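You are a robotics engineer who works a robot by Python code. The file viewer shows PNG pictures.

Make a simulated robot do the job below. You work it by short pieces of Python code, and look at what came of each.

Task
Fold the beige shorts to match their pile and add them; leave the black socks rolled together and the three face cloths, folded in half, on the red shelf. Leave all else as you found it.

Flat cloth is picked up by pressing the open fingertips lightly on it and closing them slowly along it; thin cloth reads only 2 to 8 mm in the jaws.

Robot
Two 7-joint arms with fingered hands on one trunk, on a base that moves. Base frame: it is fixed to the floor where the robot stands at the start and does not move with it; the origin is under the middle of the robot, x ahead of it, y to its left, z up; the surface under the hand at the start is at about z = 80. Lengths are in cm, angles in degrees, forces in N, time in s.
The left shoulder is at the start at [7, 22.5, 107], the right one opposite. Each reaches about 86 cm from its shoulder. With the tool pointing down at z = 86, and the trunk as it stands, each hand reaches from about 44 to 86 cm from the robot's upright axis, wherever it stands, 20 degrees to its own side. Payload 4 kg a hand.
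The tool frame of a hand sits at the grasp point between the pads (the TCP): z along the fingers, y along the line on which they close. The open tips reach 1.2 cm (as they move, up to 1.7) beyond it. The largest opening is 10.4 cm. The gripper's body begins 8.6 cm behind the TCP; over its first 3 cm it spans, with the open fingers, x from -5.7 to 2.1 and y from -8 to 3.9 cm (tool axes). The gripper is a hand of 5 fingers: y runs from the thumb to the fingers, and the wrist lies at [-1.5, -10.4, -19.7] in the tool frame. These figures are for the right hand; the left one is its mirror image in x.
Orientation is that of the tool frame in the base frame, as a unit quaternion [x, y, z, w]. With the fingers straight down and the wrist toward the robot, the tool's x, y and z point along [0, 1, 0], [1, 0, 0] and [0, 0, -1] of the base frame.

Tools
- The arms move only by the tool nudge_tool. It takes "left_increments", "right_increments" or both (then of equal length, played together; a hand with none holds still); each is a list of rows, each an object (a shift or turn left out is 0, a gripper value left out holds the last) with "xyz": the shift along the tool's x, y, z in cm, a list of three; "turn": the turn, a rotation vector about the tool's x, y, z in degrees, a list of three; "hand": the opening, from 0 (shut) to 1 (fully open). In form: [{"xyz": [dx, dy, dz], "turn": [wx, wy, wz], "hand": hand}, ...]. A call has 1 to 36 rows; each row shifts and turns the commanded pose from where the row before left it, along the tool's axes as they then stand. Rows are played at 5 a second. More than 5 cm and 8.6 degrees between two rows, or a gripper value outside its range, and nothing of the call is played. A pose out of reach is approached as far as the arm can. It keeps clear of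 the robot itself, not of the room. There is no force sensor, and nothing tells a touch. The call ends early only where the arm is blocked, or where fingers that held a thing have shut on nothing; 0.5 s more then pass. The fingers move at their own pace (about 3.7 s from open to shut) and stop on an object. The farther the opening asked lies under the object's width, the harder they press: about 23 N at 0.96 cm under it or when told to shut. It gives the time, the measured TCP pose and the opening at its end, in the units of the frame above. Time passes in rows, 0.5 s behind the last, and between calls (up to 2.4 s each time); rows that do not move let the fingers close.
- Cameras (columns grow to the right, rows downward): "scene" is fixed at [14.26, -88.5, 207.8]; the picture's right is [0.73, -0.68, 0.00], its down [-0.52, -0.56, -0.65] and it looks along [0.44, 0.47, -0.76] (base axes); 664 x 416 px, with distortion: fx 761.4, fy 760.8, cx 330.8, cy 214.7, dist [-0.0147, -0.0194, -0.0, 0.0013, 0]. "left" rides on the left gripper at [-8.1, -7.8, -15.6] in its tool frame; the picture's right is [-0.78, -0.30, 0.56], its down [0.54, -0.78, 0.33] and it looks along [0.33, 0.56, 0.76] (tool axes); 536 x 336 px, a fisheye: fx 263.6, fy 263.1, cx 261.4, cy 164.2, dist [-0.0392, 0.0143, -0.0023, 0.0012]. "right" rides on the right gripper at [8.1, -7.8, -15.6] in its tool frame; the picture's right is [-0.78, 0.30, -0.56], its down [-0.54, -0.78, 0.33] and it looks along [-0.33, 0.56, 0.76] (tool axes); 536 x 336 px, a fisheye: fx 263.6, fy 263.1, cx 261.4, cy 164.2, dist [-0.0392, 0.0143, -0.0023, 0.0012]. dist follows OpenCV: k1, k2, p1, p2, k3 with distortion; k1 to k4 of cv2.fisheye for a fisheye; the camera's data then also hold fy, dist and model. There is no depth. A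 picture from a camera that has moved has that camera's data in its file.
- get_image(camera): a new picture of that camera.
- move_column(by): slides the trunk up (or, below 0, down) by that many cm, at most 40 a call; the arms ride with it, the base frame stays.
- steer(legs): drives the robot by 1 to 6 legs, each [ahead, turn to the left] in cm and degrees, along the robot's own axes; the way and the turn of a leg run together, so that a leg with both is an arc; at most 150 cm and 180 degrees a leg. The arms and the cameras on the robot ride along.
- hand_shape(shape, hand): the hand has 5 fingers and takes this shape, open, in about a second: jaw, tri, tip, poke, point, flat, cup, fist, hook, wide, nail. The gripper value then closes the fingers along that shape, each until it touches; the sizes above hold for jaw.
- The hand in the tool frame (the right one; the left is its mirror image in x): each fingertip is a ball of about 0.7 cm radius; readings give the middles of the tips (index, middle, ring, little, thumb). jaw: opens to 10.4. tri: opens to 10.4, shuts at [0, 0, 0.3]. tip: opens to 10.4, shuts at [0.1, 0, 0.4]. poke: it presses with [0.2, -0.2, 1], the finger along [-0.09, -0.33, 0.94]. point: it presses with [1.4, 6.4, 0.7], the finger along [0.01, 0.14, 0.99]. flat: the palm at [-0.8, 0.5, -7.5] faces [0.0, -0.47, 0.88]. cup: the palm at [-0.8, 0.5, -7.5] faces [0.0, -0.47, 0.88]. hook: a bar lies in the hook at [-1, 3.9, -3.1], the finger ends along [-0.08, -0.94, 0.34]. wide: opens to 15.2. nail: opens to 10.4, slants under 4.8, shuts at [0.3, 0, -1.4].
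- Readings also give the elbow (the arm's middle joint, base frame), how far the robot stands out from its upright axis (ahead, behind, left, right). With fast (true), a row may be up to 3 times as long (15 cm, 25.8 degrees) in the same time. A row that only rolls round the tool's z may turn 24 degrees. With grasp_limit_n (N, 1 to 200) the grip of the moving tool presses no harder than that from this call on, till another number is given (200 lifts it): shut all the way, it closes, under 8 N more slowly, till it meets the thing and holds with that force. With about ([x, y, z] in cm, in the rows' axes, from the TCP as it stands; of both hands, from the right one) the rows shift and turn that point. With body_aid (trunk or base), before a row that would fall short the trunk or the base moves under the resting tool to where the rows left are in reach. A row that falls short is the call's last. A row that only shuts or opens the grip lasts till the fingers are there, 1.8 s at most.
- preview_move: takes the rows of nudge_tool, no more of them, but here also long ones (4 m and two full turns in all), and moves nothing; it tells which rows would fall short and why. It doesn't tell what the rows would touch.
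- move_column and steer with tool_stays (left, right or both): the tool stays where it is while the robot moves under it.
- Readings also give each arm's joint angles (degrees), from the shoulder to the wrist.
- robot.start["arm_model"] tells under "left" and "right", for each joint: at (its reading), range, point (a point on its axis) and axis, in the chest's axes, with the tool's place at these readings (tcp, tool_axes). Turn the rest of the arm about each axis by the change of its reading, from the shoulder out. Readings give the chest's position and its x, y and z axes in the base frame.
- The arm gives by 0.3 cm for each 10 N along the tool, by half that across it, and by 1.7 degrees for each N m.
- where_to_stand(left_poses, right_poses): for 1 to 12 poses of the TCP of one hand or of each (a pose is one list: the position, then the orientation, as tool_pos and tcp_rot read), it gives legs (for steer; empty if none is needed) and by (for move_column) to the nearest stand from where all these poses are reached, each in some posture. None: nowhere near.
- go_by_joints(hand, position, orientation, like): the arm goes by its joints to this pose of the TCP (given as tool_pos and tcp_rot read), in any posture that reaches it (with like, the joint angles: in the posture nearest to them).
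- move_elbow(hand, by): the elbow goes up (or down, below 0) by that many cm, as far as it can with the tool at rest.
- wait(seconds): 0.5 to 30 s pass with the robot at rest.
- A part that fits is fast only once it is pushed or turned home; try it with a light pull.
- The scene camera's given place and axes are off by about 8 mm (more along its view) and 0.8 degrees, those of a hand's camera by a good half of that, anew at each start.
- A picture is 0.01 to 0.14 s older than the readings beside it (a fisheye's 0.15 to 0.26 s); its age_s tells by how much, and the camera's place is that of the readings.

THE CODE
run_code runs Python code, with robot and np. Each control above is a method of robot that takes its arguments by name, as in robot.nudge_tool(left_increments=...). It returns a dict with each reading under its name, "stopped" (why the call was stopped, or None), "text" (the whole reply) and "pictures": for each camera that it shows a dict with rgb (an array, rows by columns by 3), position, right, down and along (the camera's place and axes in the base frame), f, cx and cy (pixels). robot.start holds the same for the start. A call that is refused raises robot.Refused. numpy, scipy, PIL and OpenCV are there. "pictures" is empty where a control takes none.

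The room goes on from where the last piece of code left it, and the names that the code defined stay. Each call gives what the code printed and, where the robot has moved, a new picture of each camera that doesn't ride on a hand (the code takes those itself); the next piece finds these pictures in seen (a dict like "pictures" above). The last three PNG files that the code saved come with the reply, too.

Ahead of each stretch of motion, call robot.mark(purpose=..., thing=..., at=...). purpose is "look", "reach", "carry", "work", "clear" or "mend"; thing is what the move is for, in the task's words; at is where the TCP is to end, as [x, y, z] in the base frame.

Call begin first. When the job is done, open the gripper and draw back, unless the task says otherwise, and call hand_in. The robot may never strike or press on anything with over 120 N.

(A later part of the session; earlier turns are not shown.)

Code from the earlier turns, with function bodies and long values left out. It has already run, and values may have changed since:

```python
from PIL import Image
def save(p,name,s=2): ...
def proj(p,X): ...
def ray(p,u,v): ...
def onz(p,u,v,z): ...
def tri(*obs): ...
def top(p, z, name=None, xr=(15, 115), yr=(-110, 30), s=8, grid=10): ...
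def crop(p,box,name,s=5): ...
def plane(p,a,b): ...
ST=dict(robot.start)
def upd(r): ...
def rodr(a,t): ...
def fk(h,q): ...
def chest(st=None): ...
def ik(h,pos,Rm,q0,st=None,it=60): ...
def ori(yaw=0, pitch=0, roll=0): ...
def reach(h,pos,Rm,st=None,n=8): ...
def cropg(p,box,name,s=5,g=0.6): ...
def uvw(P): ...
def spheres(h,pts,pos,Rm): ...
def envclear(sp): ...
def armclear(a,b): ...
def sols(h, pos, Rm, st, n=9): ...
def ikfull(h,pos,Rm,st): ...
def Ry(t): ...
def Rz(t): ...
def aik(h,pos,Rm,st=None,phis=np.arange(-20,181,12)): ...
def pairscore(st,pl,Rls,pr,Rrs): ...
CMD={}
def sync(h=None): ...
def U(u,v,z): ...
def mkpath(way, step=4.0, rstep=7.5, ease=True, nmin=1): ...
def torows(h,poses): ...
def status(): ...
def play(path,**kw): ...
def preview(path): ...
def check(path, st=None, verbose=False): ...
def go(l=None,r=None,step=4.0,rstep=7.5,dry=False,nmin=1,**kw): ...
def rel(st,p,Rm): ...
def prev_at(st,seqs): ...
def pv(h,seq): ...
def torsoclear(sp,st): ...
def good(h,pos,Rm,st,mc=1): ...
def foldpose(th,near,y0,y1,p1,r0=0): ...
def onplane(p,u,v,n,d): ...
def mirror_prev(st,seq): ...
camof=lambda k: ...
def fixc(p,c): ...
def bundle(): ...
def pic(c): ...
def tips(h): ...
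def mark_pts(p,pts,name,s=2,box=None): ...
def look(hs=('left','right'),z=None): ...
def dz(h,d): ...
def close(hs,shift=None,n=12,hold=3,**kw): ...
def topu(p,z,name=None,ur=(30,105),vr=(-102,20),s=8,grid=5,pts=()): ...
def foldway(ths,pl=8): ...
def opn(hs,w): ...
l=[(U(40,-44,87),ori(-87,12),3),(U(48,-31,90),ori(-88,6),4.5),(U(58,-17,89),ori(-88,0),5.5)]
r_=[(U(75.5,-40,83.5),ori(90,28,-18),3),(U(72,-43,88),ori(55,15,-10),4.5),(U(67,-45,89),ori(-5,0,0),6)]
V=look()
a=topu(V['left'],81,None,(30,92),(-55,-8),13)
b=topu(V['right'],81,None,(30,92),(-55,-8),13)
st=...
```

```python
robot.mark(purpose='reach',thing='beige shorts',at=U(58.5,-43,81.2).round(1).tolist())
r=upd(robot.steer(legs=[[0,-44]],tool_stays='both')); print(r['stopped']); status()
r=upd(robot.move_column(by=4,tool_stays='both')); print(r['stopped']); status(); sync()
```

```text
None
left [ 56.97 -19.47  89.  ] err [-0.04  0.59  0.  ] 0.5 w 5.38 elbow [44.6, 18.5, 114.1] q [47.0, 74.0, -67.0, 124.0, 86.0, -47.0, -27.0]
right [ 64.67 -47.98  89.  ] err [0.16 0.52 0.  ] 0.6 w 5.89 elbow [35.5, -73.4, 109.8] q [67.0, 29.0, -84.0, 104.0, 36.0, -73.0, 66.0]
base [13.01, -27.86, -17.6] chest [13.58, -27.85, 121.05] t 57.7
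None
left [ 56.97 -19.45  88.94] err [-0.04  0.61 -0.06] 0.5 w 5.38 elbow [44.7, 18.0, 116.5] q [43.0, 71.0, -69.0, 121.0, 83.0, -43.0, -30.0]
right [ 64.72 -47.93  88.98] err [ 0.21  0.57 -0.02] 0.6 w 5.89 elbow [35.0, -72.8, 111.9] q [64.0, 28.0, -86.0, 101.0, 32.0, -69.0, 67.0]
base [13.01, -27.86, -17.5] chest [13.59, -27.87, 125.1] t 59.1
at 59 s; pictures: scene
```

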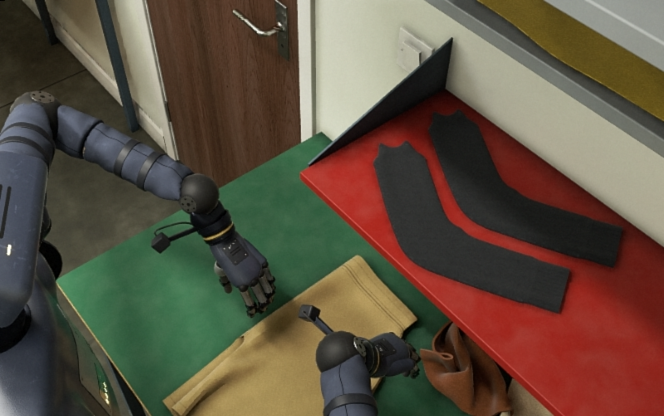

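```python
l=[(U(59,-19,87),ori(-86,1),5.5),(U(59.2,-19.8,84),ori(-86,3),5.5)]
r_=[(U(63,-44,87),ori(-45,0),6),(U(60,-43.4,84),ori(-74,-2),6)]
p=mkpath({'left':l,'right':r_}); t=preview(p); print(check(p),t[:200])
if t.startswith('every'):
    play(p); status(); V=look(z=80.5)
```

```text
(11, {'left': (6.9, 'table', 10), 'right': (6.7, 'table', 10), 'arms': (9.5, 6)}, {'left': [46.0, 15.0, 113.0], 'right': [37.0, -64.0, 105.0]}) every row is in reach
left fingertips at the last pose, as now bent (base frame): [[57.7, -26.4, 83.8], [59.4, -26.3, 83.8], [61.1, -26.3, 84.2], [62.5, -26.3, 85.4], [57.8, -19.5, 83.6]]
right finger
left [ 57.98 -22.9   84.03] err [-0.08  0.02  0.03] 0.4 w 5.38 elbow [46.1, 15.39, 112.5] q [40.0, 63.0, -71.0, 113.0, 78.0, -38.0, -29.0]
right [ 57.56 -46.53  84.04] err [-0.05  0.    0.04] 0.2 w 5.89 elbow [36.1, -63.4, 104.0] q [50.0, 12.0, -80.0, 93.0, 23.0, -115.0, 126.0]
base [13.01, -27.86, -17.5] chest [13.59, -27.87, 124.95] t 61.7
at 62 s; pictures: scene, a.png, b.png
```

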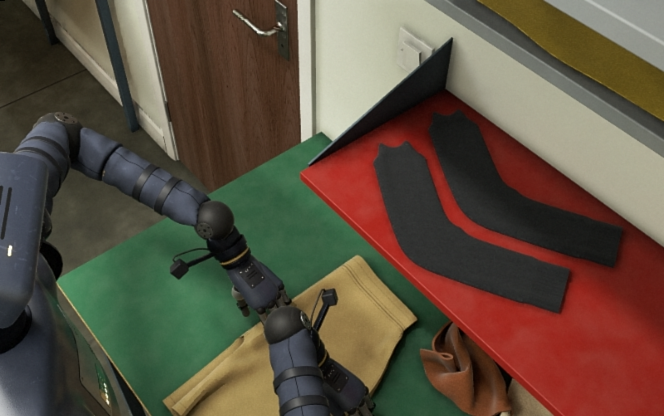

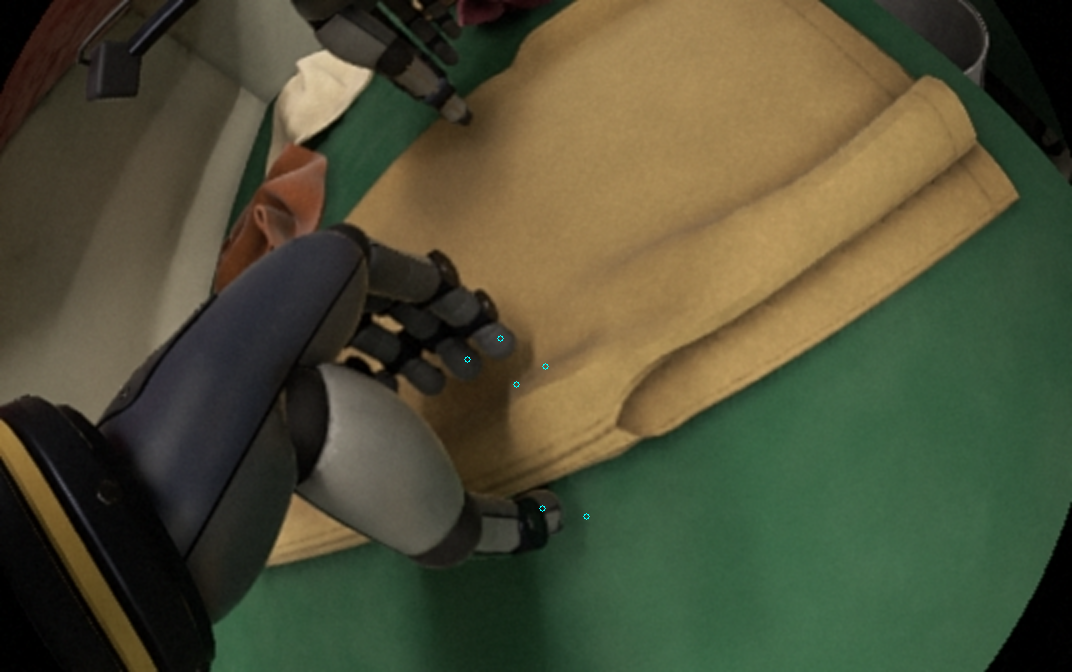

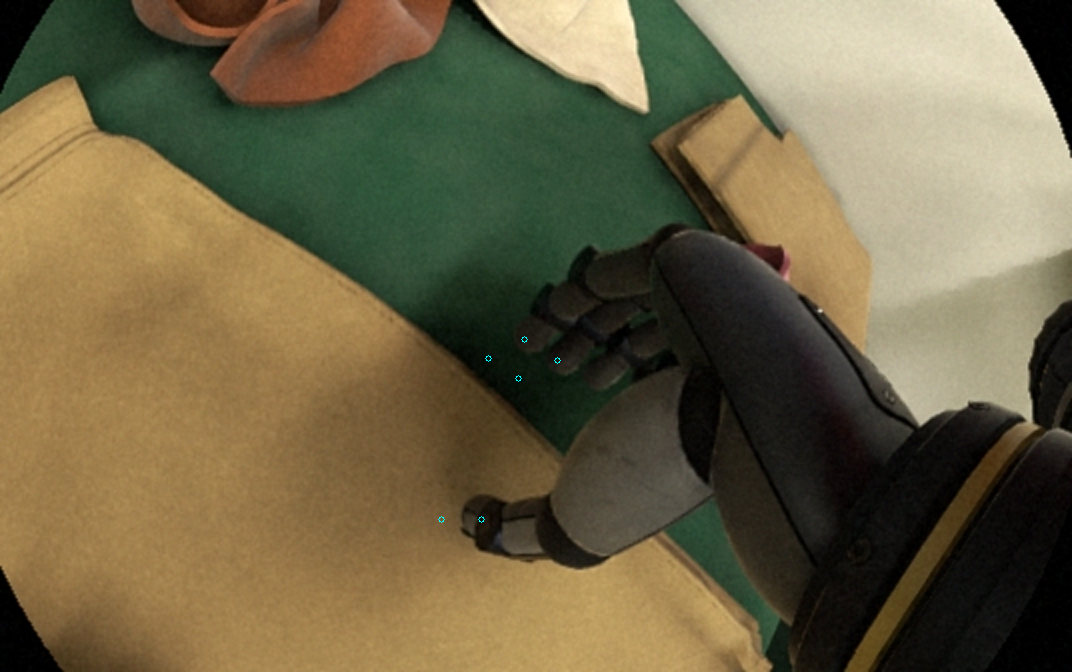

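```python
go([(U(59.2,-19.9,81.1),None,None)],[(U(60,-43.4,81.1),None,None)],step=1.0)
status()
close(['left','right'],{'left':1.5*CMD['left'][1][:,1]*[1,1,0],'right':-1.5*CMD['right'][1][:,1]*[1,1,0]},n=14)
status(); V=look()
```

```text
left [ 58.07 -23.09  81.34] err [ 0.01 -0.07  0.24] 0.1 w 5.38 elbow [46.1, 14.7, 111.2] q [38.0, 61.0, -72.0, 109.0, 78.0, -35.0, -32.0]
right [ 57.53 -46.58  81.28] err [-0.08 -0.05  0.18] 0.4 w 5.85 elbow [35.5, -63.0, 103.1] q [48.0, 11.0, -81.0, 89.0, 21.0, -112.0, 126.0]
base [13.01, -27.86, -17.5] chest [13.51, -27.86, 124.97] t 63.1
left [ 58.19 -24.54  81.41] err [ 0.03 -0.02  0.31] 0.3 w 0.55 elbow [46.7, 13.8, 110.5] q [38.0, 58.0, -72.0, 109.0, 76.0, -36.0, -30.0]
right [ 57.11 -45.12  81.35] err [-0.08 -0.03  0.25] 0.3 w 0.78 elbow [35.7, -61.9, 102.8] q [47.0, 9.0, -81.0, 89.0, 20.0, -113.0, 127.0]
base [13.01, -27.86, -17.5] chest [13.48, -27.85, 124.96] t 67.0
at 67 s; pictures: scene, a.png, b.png
```

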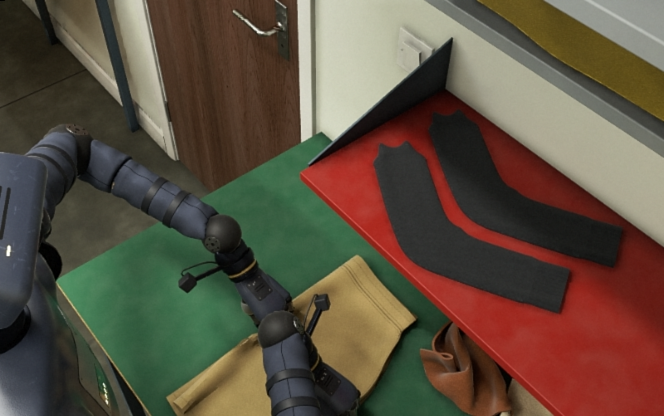

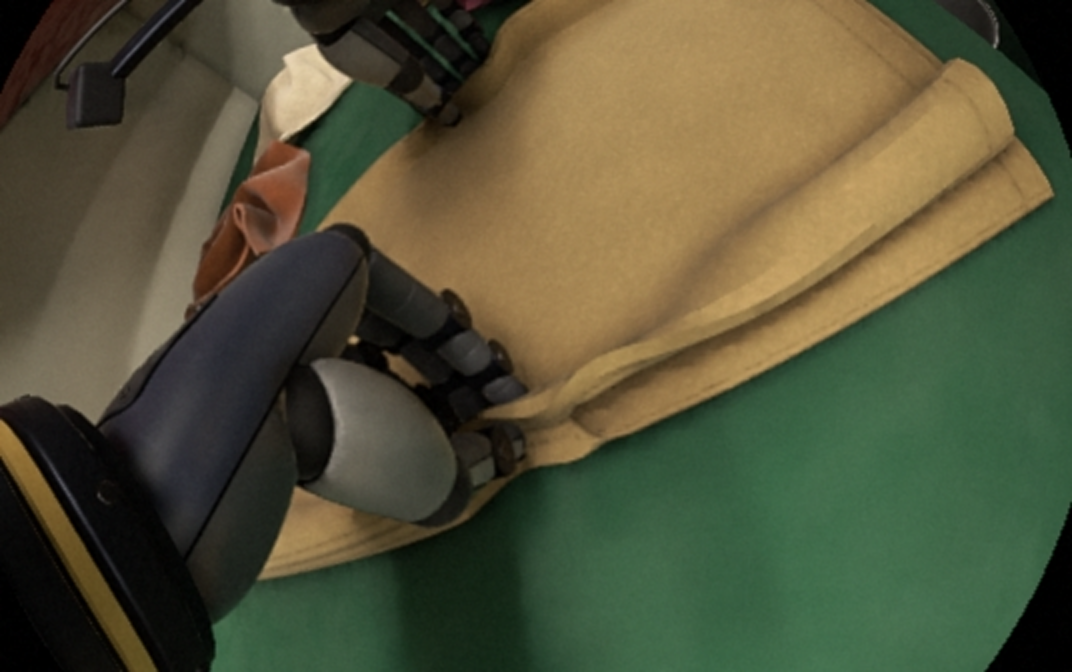

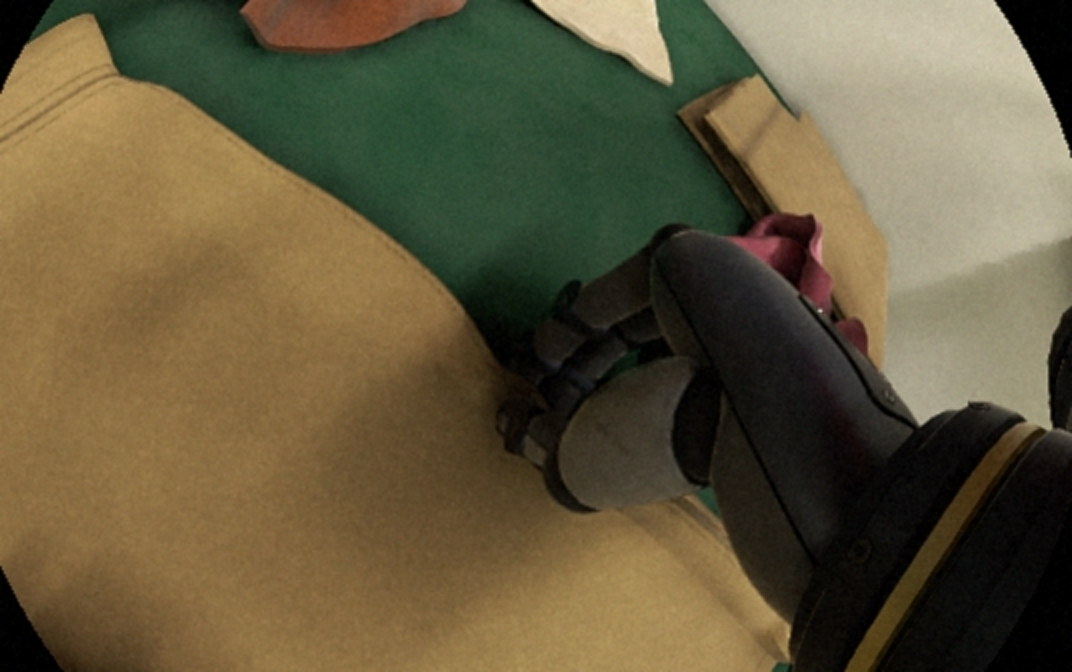

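```python
robot.mark(purpose='carry',thing='beige shorts',at=U(37.5,-92,86).round(1).tolist())
print(uvw(CMD['left'][0]),uvw(CMD['right'][0]))
l=[(U(59.4,-21.2,88),ori(-84,0,4),0)]
r_=[(U(59.4,-42.2,88),ori(-68,-6,8),0)]
p=mkpath({'left':l,'right':r_},step=1.5); t=preview(p); print(check(p),t[:200])
if t.startswith('every'):
    play(p); status(); V=look()
```

```text
[ 59.38385088 -21.38661898  81.1       ] [ 59.51070852 -41.98301256  81.1       ]
(6, {'left': (4.6, 'table', 0), 'right': (4.4, 'table', 0), 'arms': (8.4, 0)}, {'left': [47.0, 15.0, 113.0], 'right': [35.0, -66.0, 104.0]}) every row is in reach
left fingertips at the last pose, as now bent (base frame): [[57.6, -25.3, 87.5], [59.3, -25.2, 87.7], [60.9, -24.8, 88.1], [62.3, -24.6, 89.5], [58.3, -23.8, 87.9]]
right finger
left [ 58.25 -24.4   88.03] err [ 0.06 -0.07  0.03] 0.4 w 0.47 elbow [47.2, 14.8, 113.2] q [44.0, 62.0, -70.0, 121.0, 65.0, -45.0, -13.0]
right [ 57.05 -45.3   88.06] err [-0.02  0.    0.06] 0.3 w 0.59 elbow [34.9, -66.0, 104.6] q [50.0, 16.0, -76.0, 105.0, 23.0, -113.0, 126.0]
base [13.01, -27.86, -17.5] chest [13.6, -27.87, 125.11] t 69.1
at 70 s; pictures: scene, a.png, b.png
```

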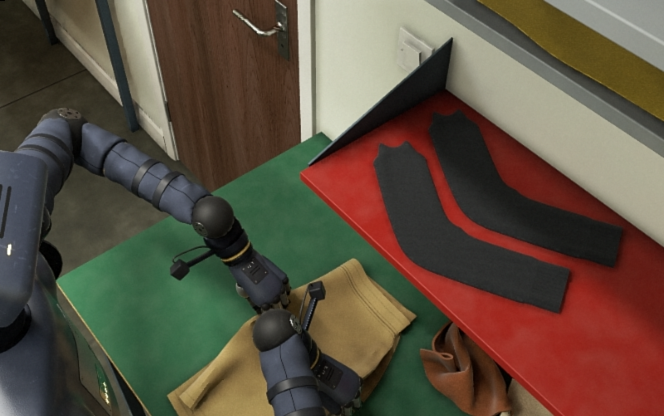

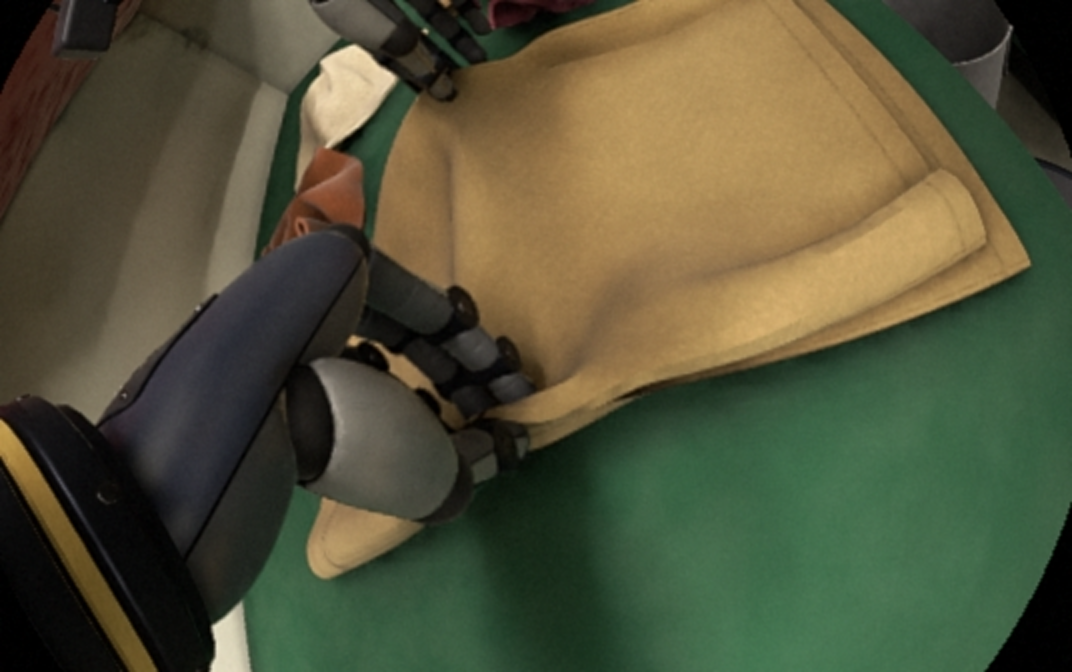

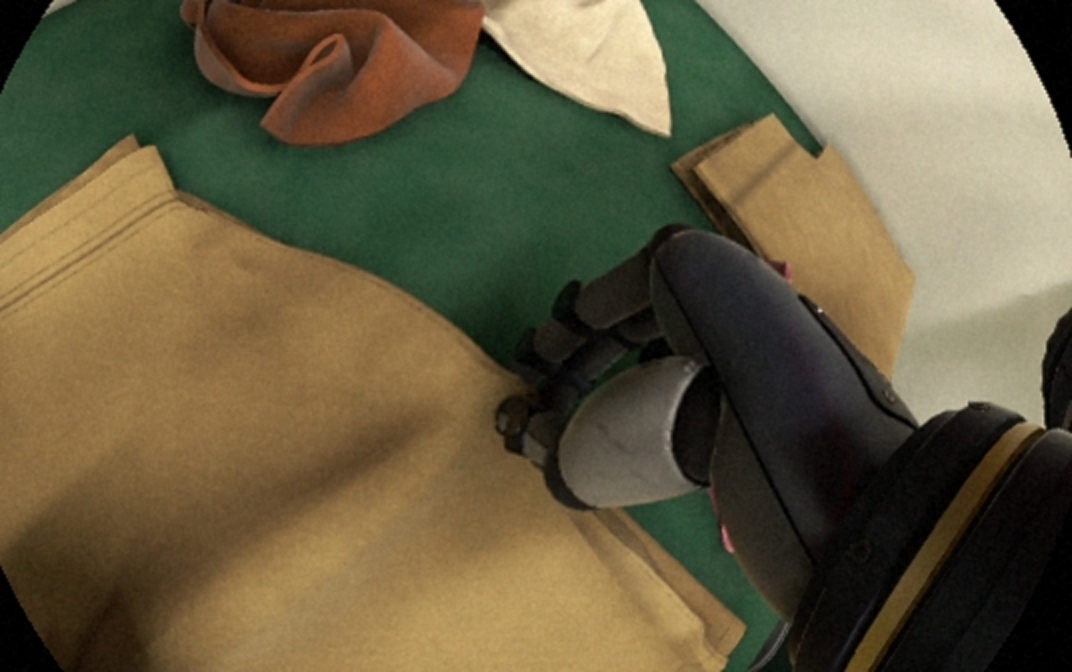

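```python
Sn=pic('scene'); cropg(Sn,(290,270,440,416),'a.png',6,0.8); cropg(V['right'],(200,140,400,336),'b.png',5,0.6)
```

```text
at 70 s; pictures: a.png, b.png
```

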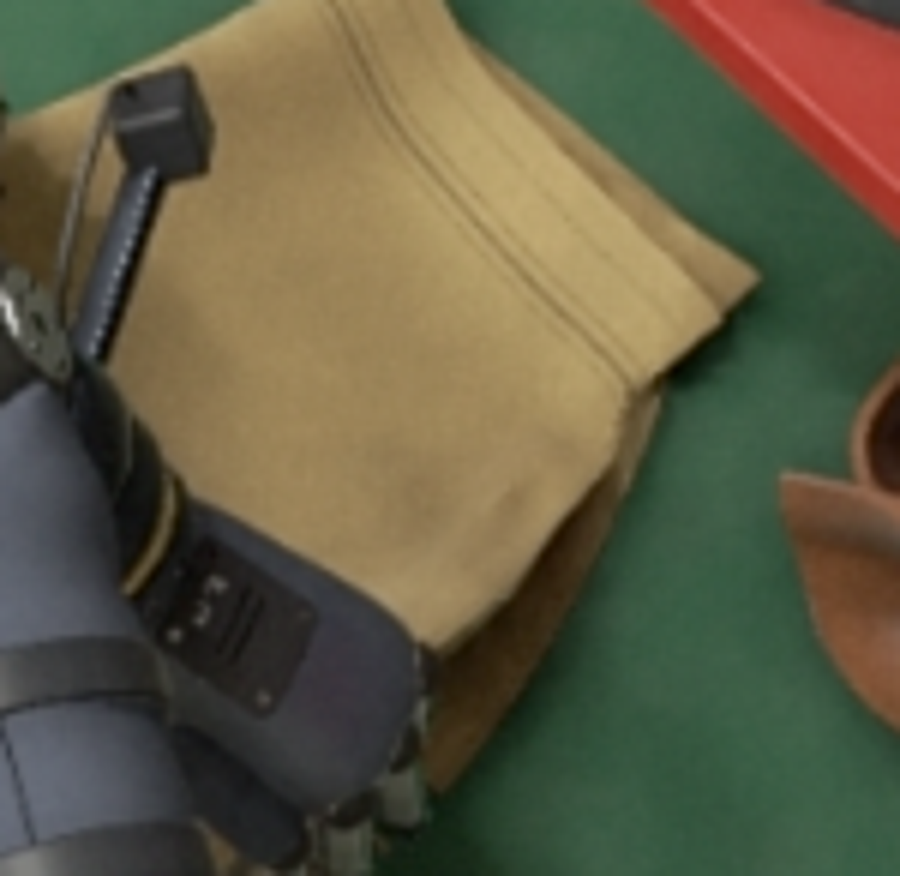

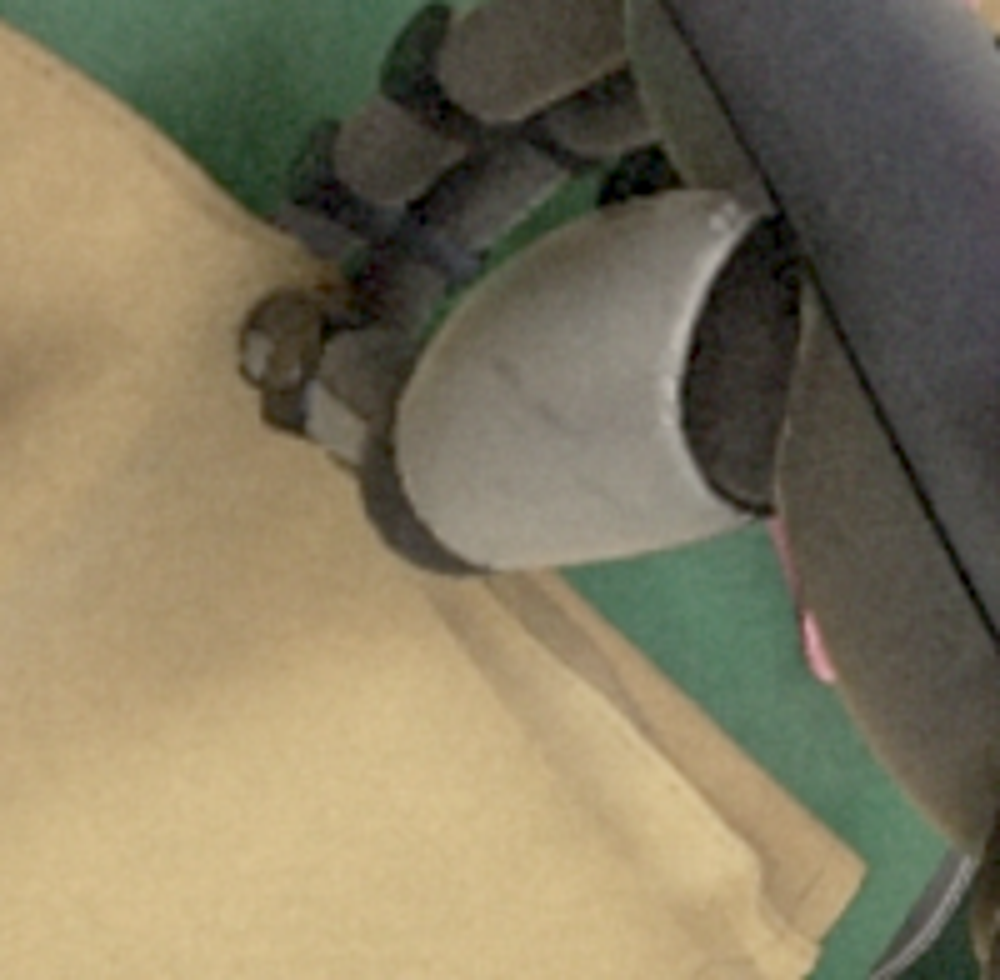

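```python
robot.mark(purpose='mend',thing='beige shorts',at=U(60,-43.4,81.1).round(1).tolist())
go([(U(59.4,-21.2,82.3),ori(-86,2,0),0)],[(U(59.5,-42.3,82.6),ori(-72,-5,2),0)],step=1.5)
go(r=[(U(59.8,-43,83.2),ori(-74,-5,2),4),(U(60,-43.4,83.2),ori(-74,-4.5,2),6.4)],nmin=10)
status(); V=look(['right','left'],z=80.2)
```

```text
left [ 58.25 -24.37  82.34] err [ 0.06 -0.04  0.04] 0.6 w 0.43 elbow [46.9, 13.9, 111.1] q [40.0, 59.0, -72.0, 111.0, 73.0, -38.0, -26.0]
right [ 57.53 -46.56  83.3 ] err [-0.08 -0.03  0.1 ] 0.2 w 6.24 elbow [35.2, -64.1, 103.5] q [48.0, 13.0, -78.0, 94.0, 23.0, -112.0, 126.0]
base [13.01, -27.86, -17.5] chest [13.57, -27.88, 125.02] t 74.0
at 74 s; pictures: scene, a.png, b.png
```

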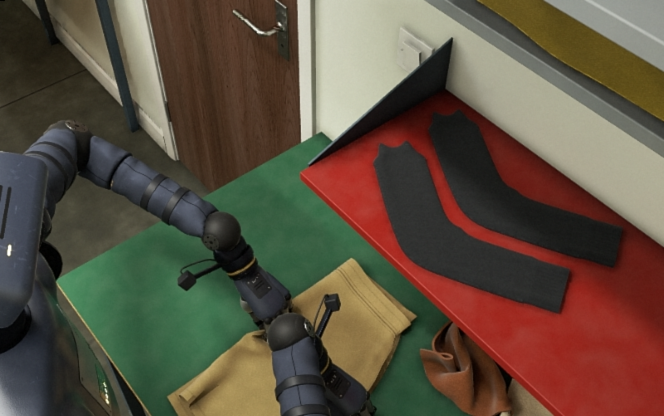

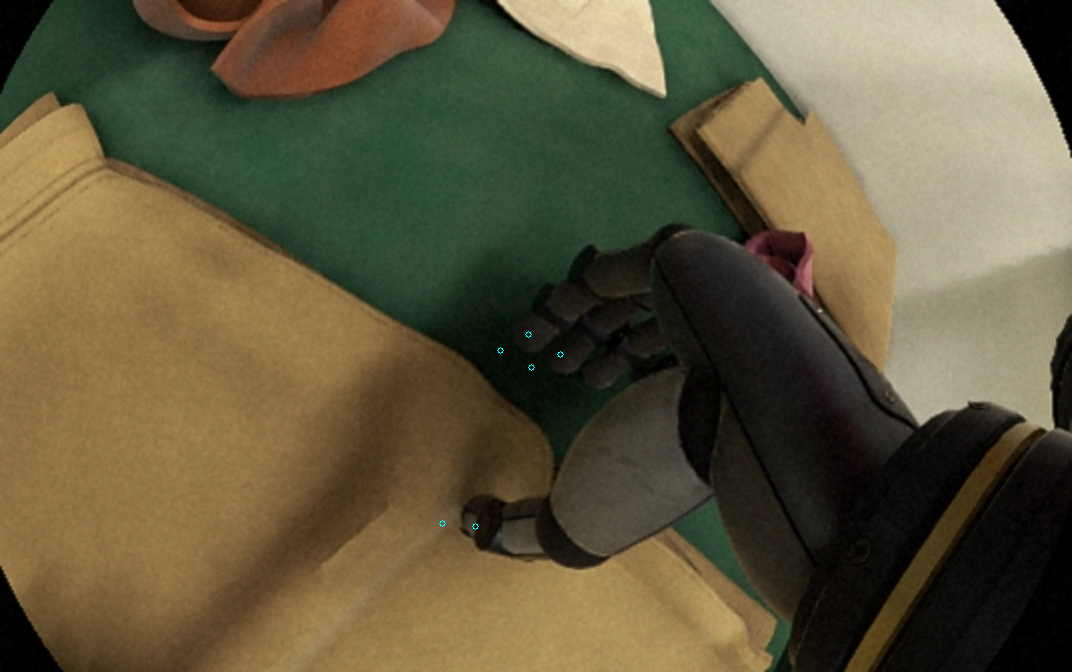

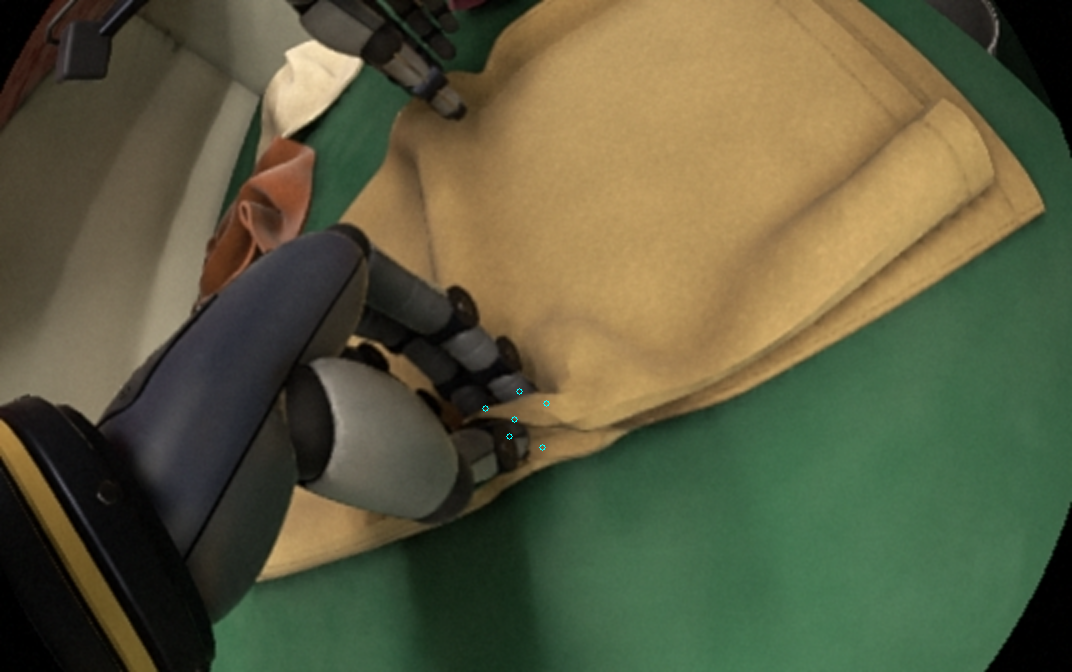

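```python
def pinchpose(c,yaw,w,zf,zt,roll=0,maxp=13):
    # c: point midway between the tips; zf, zt: heights of the finger and thumb tip centres
    sp=w+1.5; p=np.degrees(np.arcsin(np.clip((zf-zt+0.12)/sp,-1,1))); p=float(np.clip(p,-maxp,maxp))
    Rm=ori(yaw,p,roll); F=Rm@np.array([0,w/2+0.7,0.42]); T=Rm@np.array([0,-w/2-0.8,0.3])
    z=zf-F[2] if zf<=zt else zt-T[2]
    return np.array([c[0],c[1],z]),Rm
def pinchpath(c,yaw,w,zf,zt,shift=0,roll=0,rate=0.42,hold=3,maxp=13,n=None):
    # shift: how far the middle moves toward the fingers while closing (negative: toward the thumb)
    n=n or int(np.ceil(w/rate)); d=np.array([np.cos(np.radians(yaw)),np.sin(np.radians(yaw)),0]); out=[]
    for i in range(n+1):
        f=i/n; wi=w*(1-f); out.append((*pinchpose(np.array(c)+d*shift*f,yaw,wi,zf,zt,roll,maxp),wi/10.4))
    return out[0],out[1:]+[out[-1]]*hold
s0,pp=pinchpath(U(60,-43.4,0),-74,6.4,80.52,81.0,shift=-2.0,roll=1)
print(s0[0],pp[-1][0])
go(r=[(s0[0],s0[1],6.4)],step=0.8); status(); print(tips('right').round(2))
play({'right':pp[:8]}); status(); print(tips('right').round(2)); V=look(['right'])
```

```text
[ 57.60580759 -46.53096744  81.11722131] [ 57.05453288 -44.60844405  81.08663884]
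left [ 58.24 -24.37  82.35] err [ 0.05 -0.04  0.05] 0.7 w 0.43 elbow [46.9, 13.9, 111.1] q [40.0, 59.0, -72.0, 111.0, 73.0, -38.0, -26.0]
right [ 57.6 -46.5  81.3] err [-0.01  0.03  0.18] 0.3 w 6.32 elbow [35.2, -63.2, 103.0] q [47.0, 12.0, -80.0, 90.0, 20.0, -111.0, 126.0]
base [13.01, -27.86, -17.5] chest [13.56, -27.86, 125.03] t 75.1
[[ 59.28 -50.02  80.77]
 [ 57.6  -50.53  80.87]
 [ 55.97 -51.02  81.07]
 [ 54.66 -51.67  82.24]
 [ 56.48 -42.56  81.2 ]]
left [ 58.24 -24.37  82.34] err [ 0.05 -0.04  0.04] 0.6 w 0.43 elbow [46.9, 13.9, 111.1] q [40.0, 59.0, -72.0, 111.0, 73.0, -38.0, -26.0]
right [ 57.26 -45.67  81.19] err [-0.07 -0.1   0.08] 0.5 w 2.5 elbow [35.1, -62.8, 102.7] q [46.0, 11.0, -79.0, 90.0, 21.0, -111.0, 126.0]
base [13.01, -27.86, -17.5] chest [13.56, -27.87, 125.02] t 77.1
[[ 58.29 -47.01  80.77]
 [ 56.79 -48.01  80.68]
 [ 55.13 -48.27  81.01]
 [ 53.73 -48.88  82.17]
 [ 57.16 -44.81  81.26]]
at 77 s; pictures: scene, a.png
```

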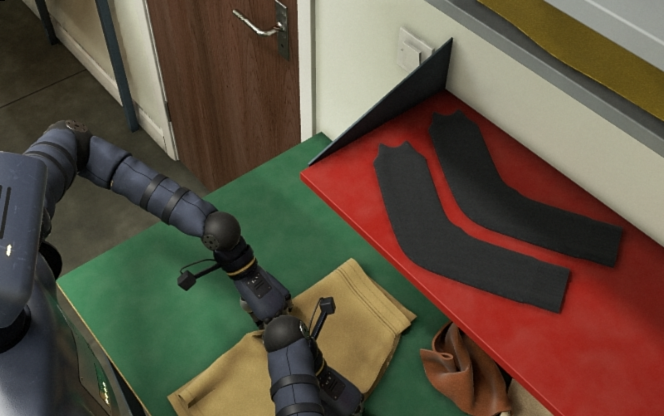

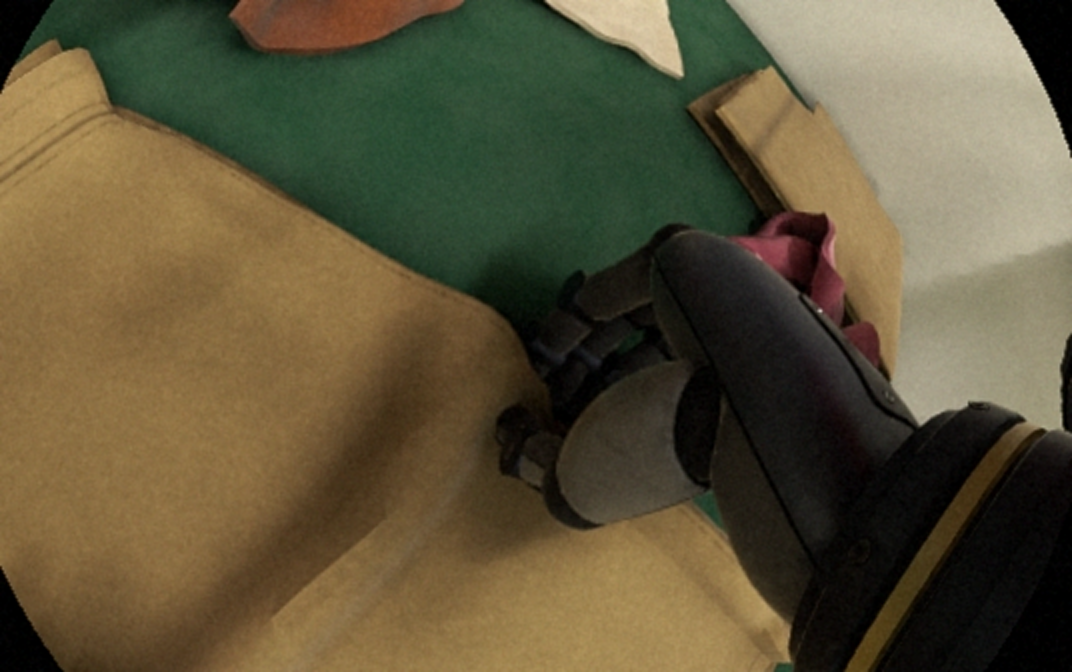

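```python
Sn=pic('scene'); cropg(Sn,(310,320,406,416),'a.png',9,0.7); cropg(V['right'],(220,130,320,270),'b.png',7,0.5); Ln=pic('left'); cropg(Ln,(160,0,300,100),'c.png',7,0.7); print(ST['right_fingertips'])
```

```text
[[0.61, 1.6, 0.32], [-1.11, 2.15, 0.34], [-2.77, 1.91, 0.01], [-4.27, 2.02, -1.19], [0.15, -0.86, -0.01]]
at 78 s; pictures: a.png, b.png, c.png
```

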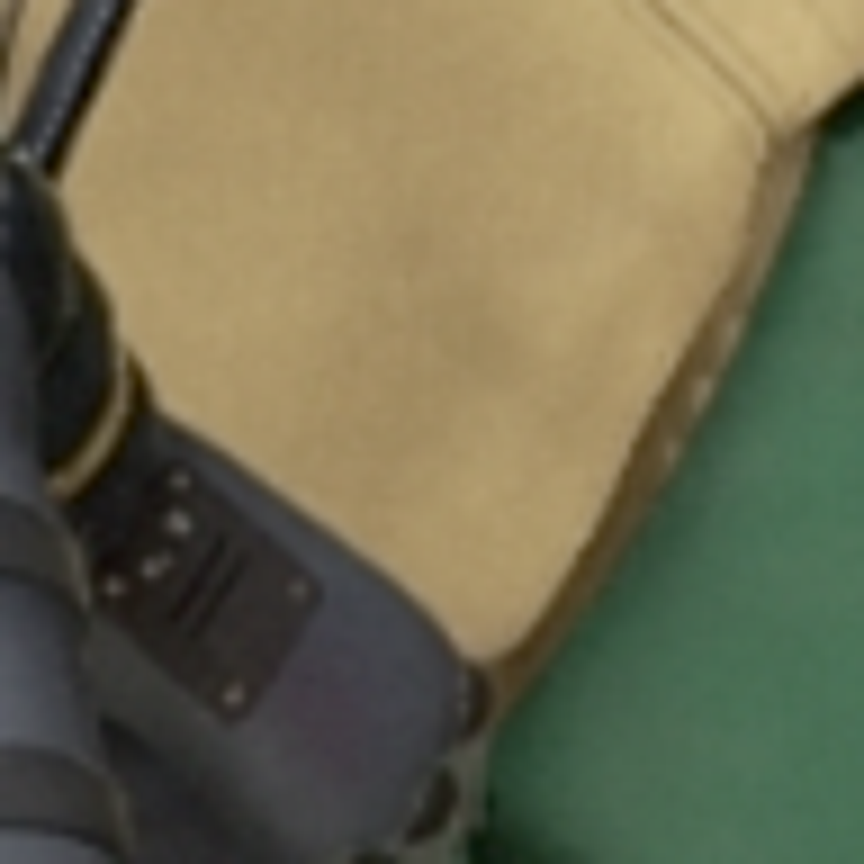

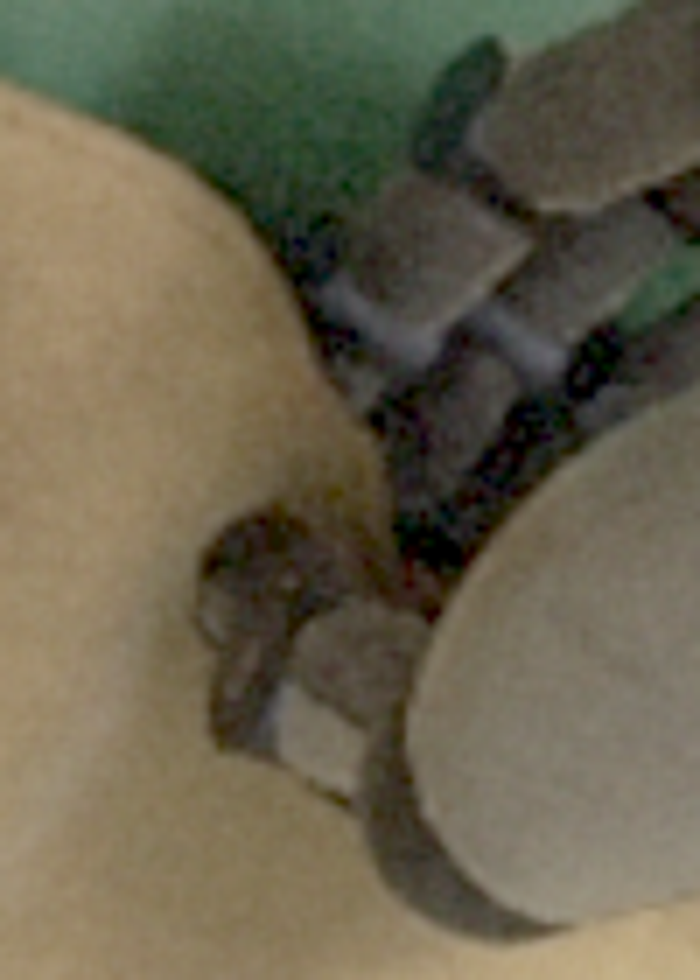

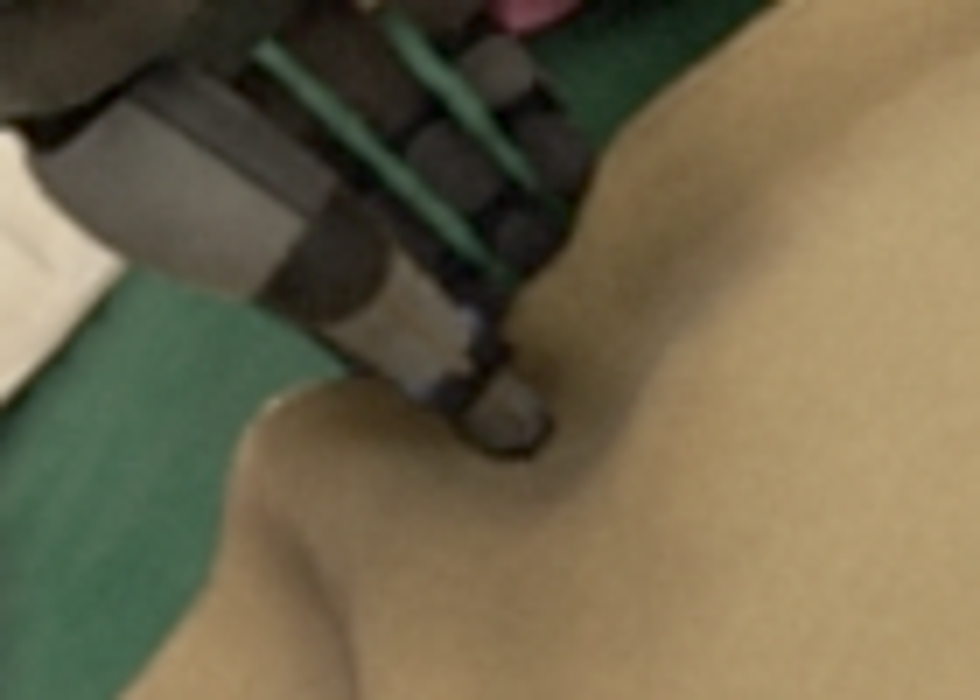

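```python
play({'right':pp[8:]}); status(); print(ST['right_fingertips'],tips('right').round(2))
go([(U(59.4,-21.2,85),ori(-85,1,2),0)],[(U(59.5,-41.8,85),ori(-72,-8,4),0)],step=1.2); status(); print(ST['right_fingertips'])
Sn=pic('scene'); cropg(Sn,(290,270,440,416),'a.png',6,0.8); V=look(['scene','right']); cropg(Sn,(290,270,440,416),'a.png',6,0.8)
```

```text
left [ 58.22 -24.41  82.35] err [ 0.03 -0.08  0.05] 0.7 w 0.43 elbow [46.9, 13.9, 111.1] q [40.0, 59.0, -72.0, 111.0, 73.0, -38.0, -26.0]
right [ 57.1  -44.89  81.44] err [ 0.05 -0.28  0.35] 0.5 w 0.9 elbow [34.4, -64.0, 102.7] q [46.0, 13.0, -75.0, 92.0, 27.0, -107.0, 125.0]
base [13.01, -27.87, -17.5] chest [13.53, -27.93, 125.03] t 80.0
[[0.6, 1.4, 0.34], [-1.16, 1.21, 0.29], [-2.64, 0.92, 0.03], [-4.28, 1.13, -1.19], [0.07, 0.21, -0.19]] [[ 58.04 -45.97  80.81]
 [ 56.3  -46.28  80.88]
 [ 54.81 -46.47  81.17]
 [ 53.34 -47.37  82.29]
 [ 57.23 -45.11  81.58]]
left [ 58.2  -24.37  84.96] err [ 0.01 -0.04 -0.04] 0.2 w 0.43 elbow [46.9, 14.5, 112.1] q [41.0, 61.0, -71.0, 116.0, 69.0, -41.0, -20.0]
right [ 57.14 -44.96  85.09] err [-0.05 -0.05  0.09] 0.2 w 0.86 elbow [34.9, -64.5, 103.5] q [48.0, 14.0, -76.0, 99.0, 24.0, -112.0, 126.0]
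base [13.01, -27.86, -17.5] chest [13.59, -27.88, 125.02] t 81.5
[[0.52, 1.47, 0.39], [-1.09, 1.12, 0.3], [-2.72, 0.78, -0.02], [-4.27, 1.0, -1.2], [0.11, 0.13, -0.26]]
at 81 s; pictures: scene, b.png, a.png
```

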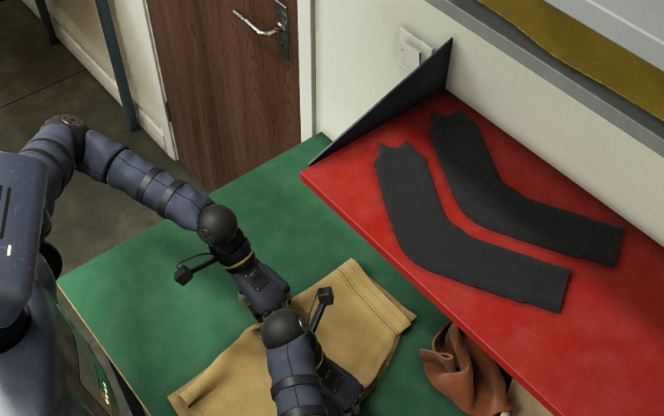

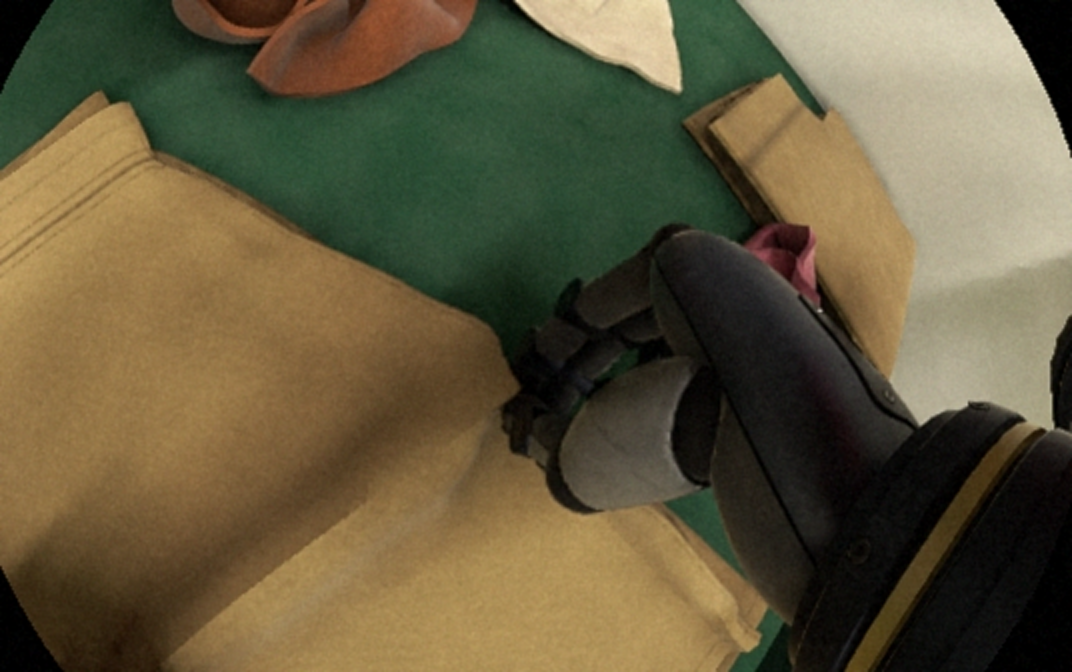

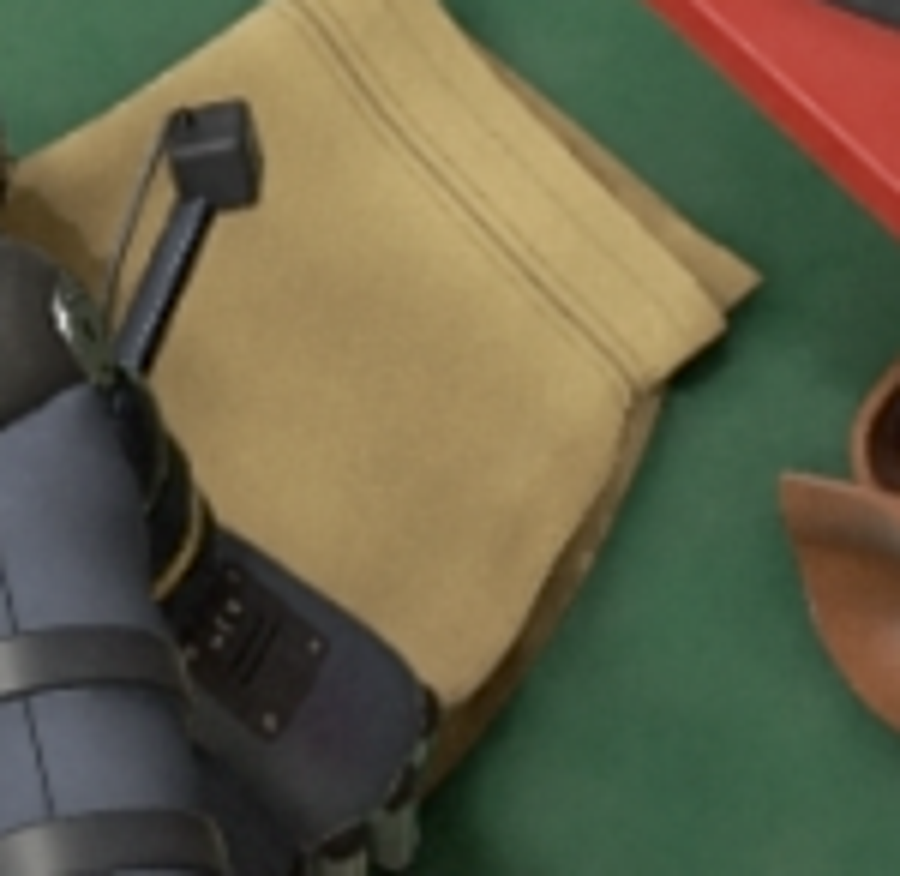

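```python
robot.mark(purpose='carry',thing='beige shorts',at=U(37.5,-92,86).round(1).tolist())
go([(U(59.4,-21.2,90.5),ori(-83,0,5),0)],[(U(59.5,-42,90.5),ori(-68,-8,10),0)],step=1.5); status()
V=look(['scene','right','left']); cropg(V['scene'],(290,270,440,416),'a.png',6,0.8)
```

```text
left [ 58.14 -24.41  90.45] err [-0.05 -0.08 -0.05] 0.3 w 0.43 elbow [47.1, 15.2, 113.9] q [45.0, 63.0, -68.0, 124.0, 64.0, -48.0, -9.0]
right [ 57.15 -45.15  90.59] err [-0.03 -0.04  0.09] 0.3 w 0.86 elbow [35.1, -66.6, 105.1] q [51.0, 17.0, -74.0, 109.0, 25.0, -115.0, 126.0]
base [13.01, -27.86, -17.5] chest [13.6, -27.88, 125.0] t 82.8
at 83 s; pictures: scene, b.png, c.png, a.png
```

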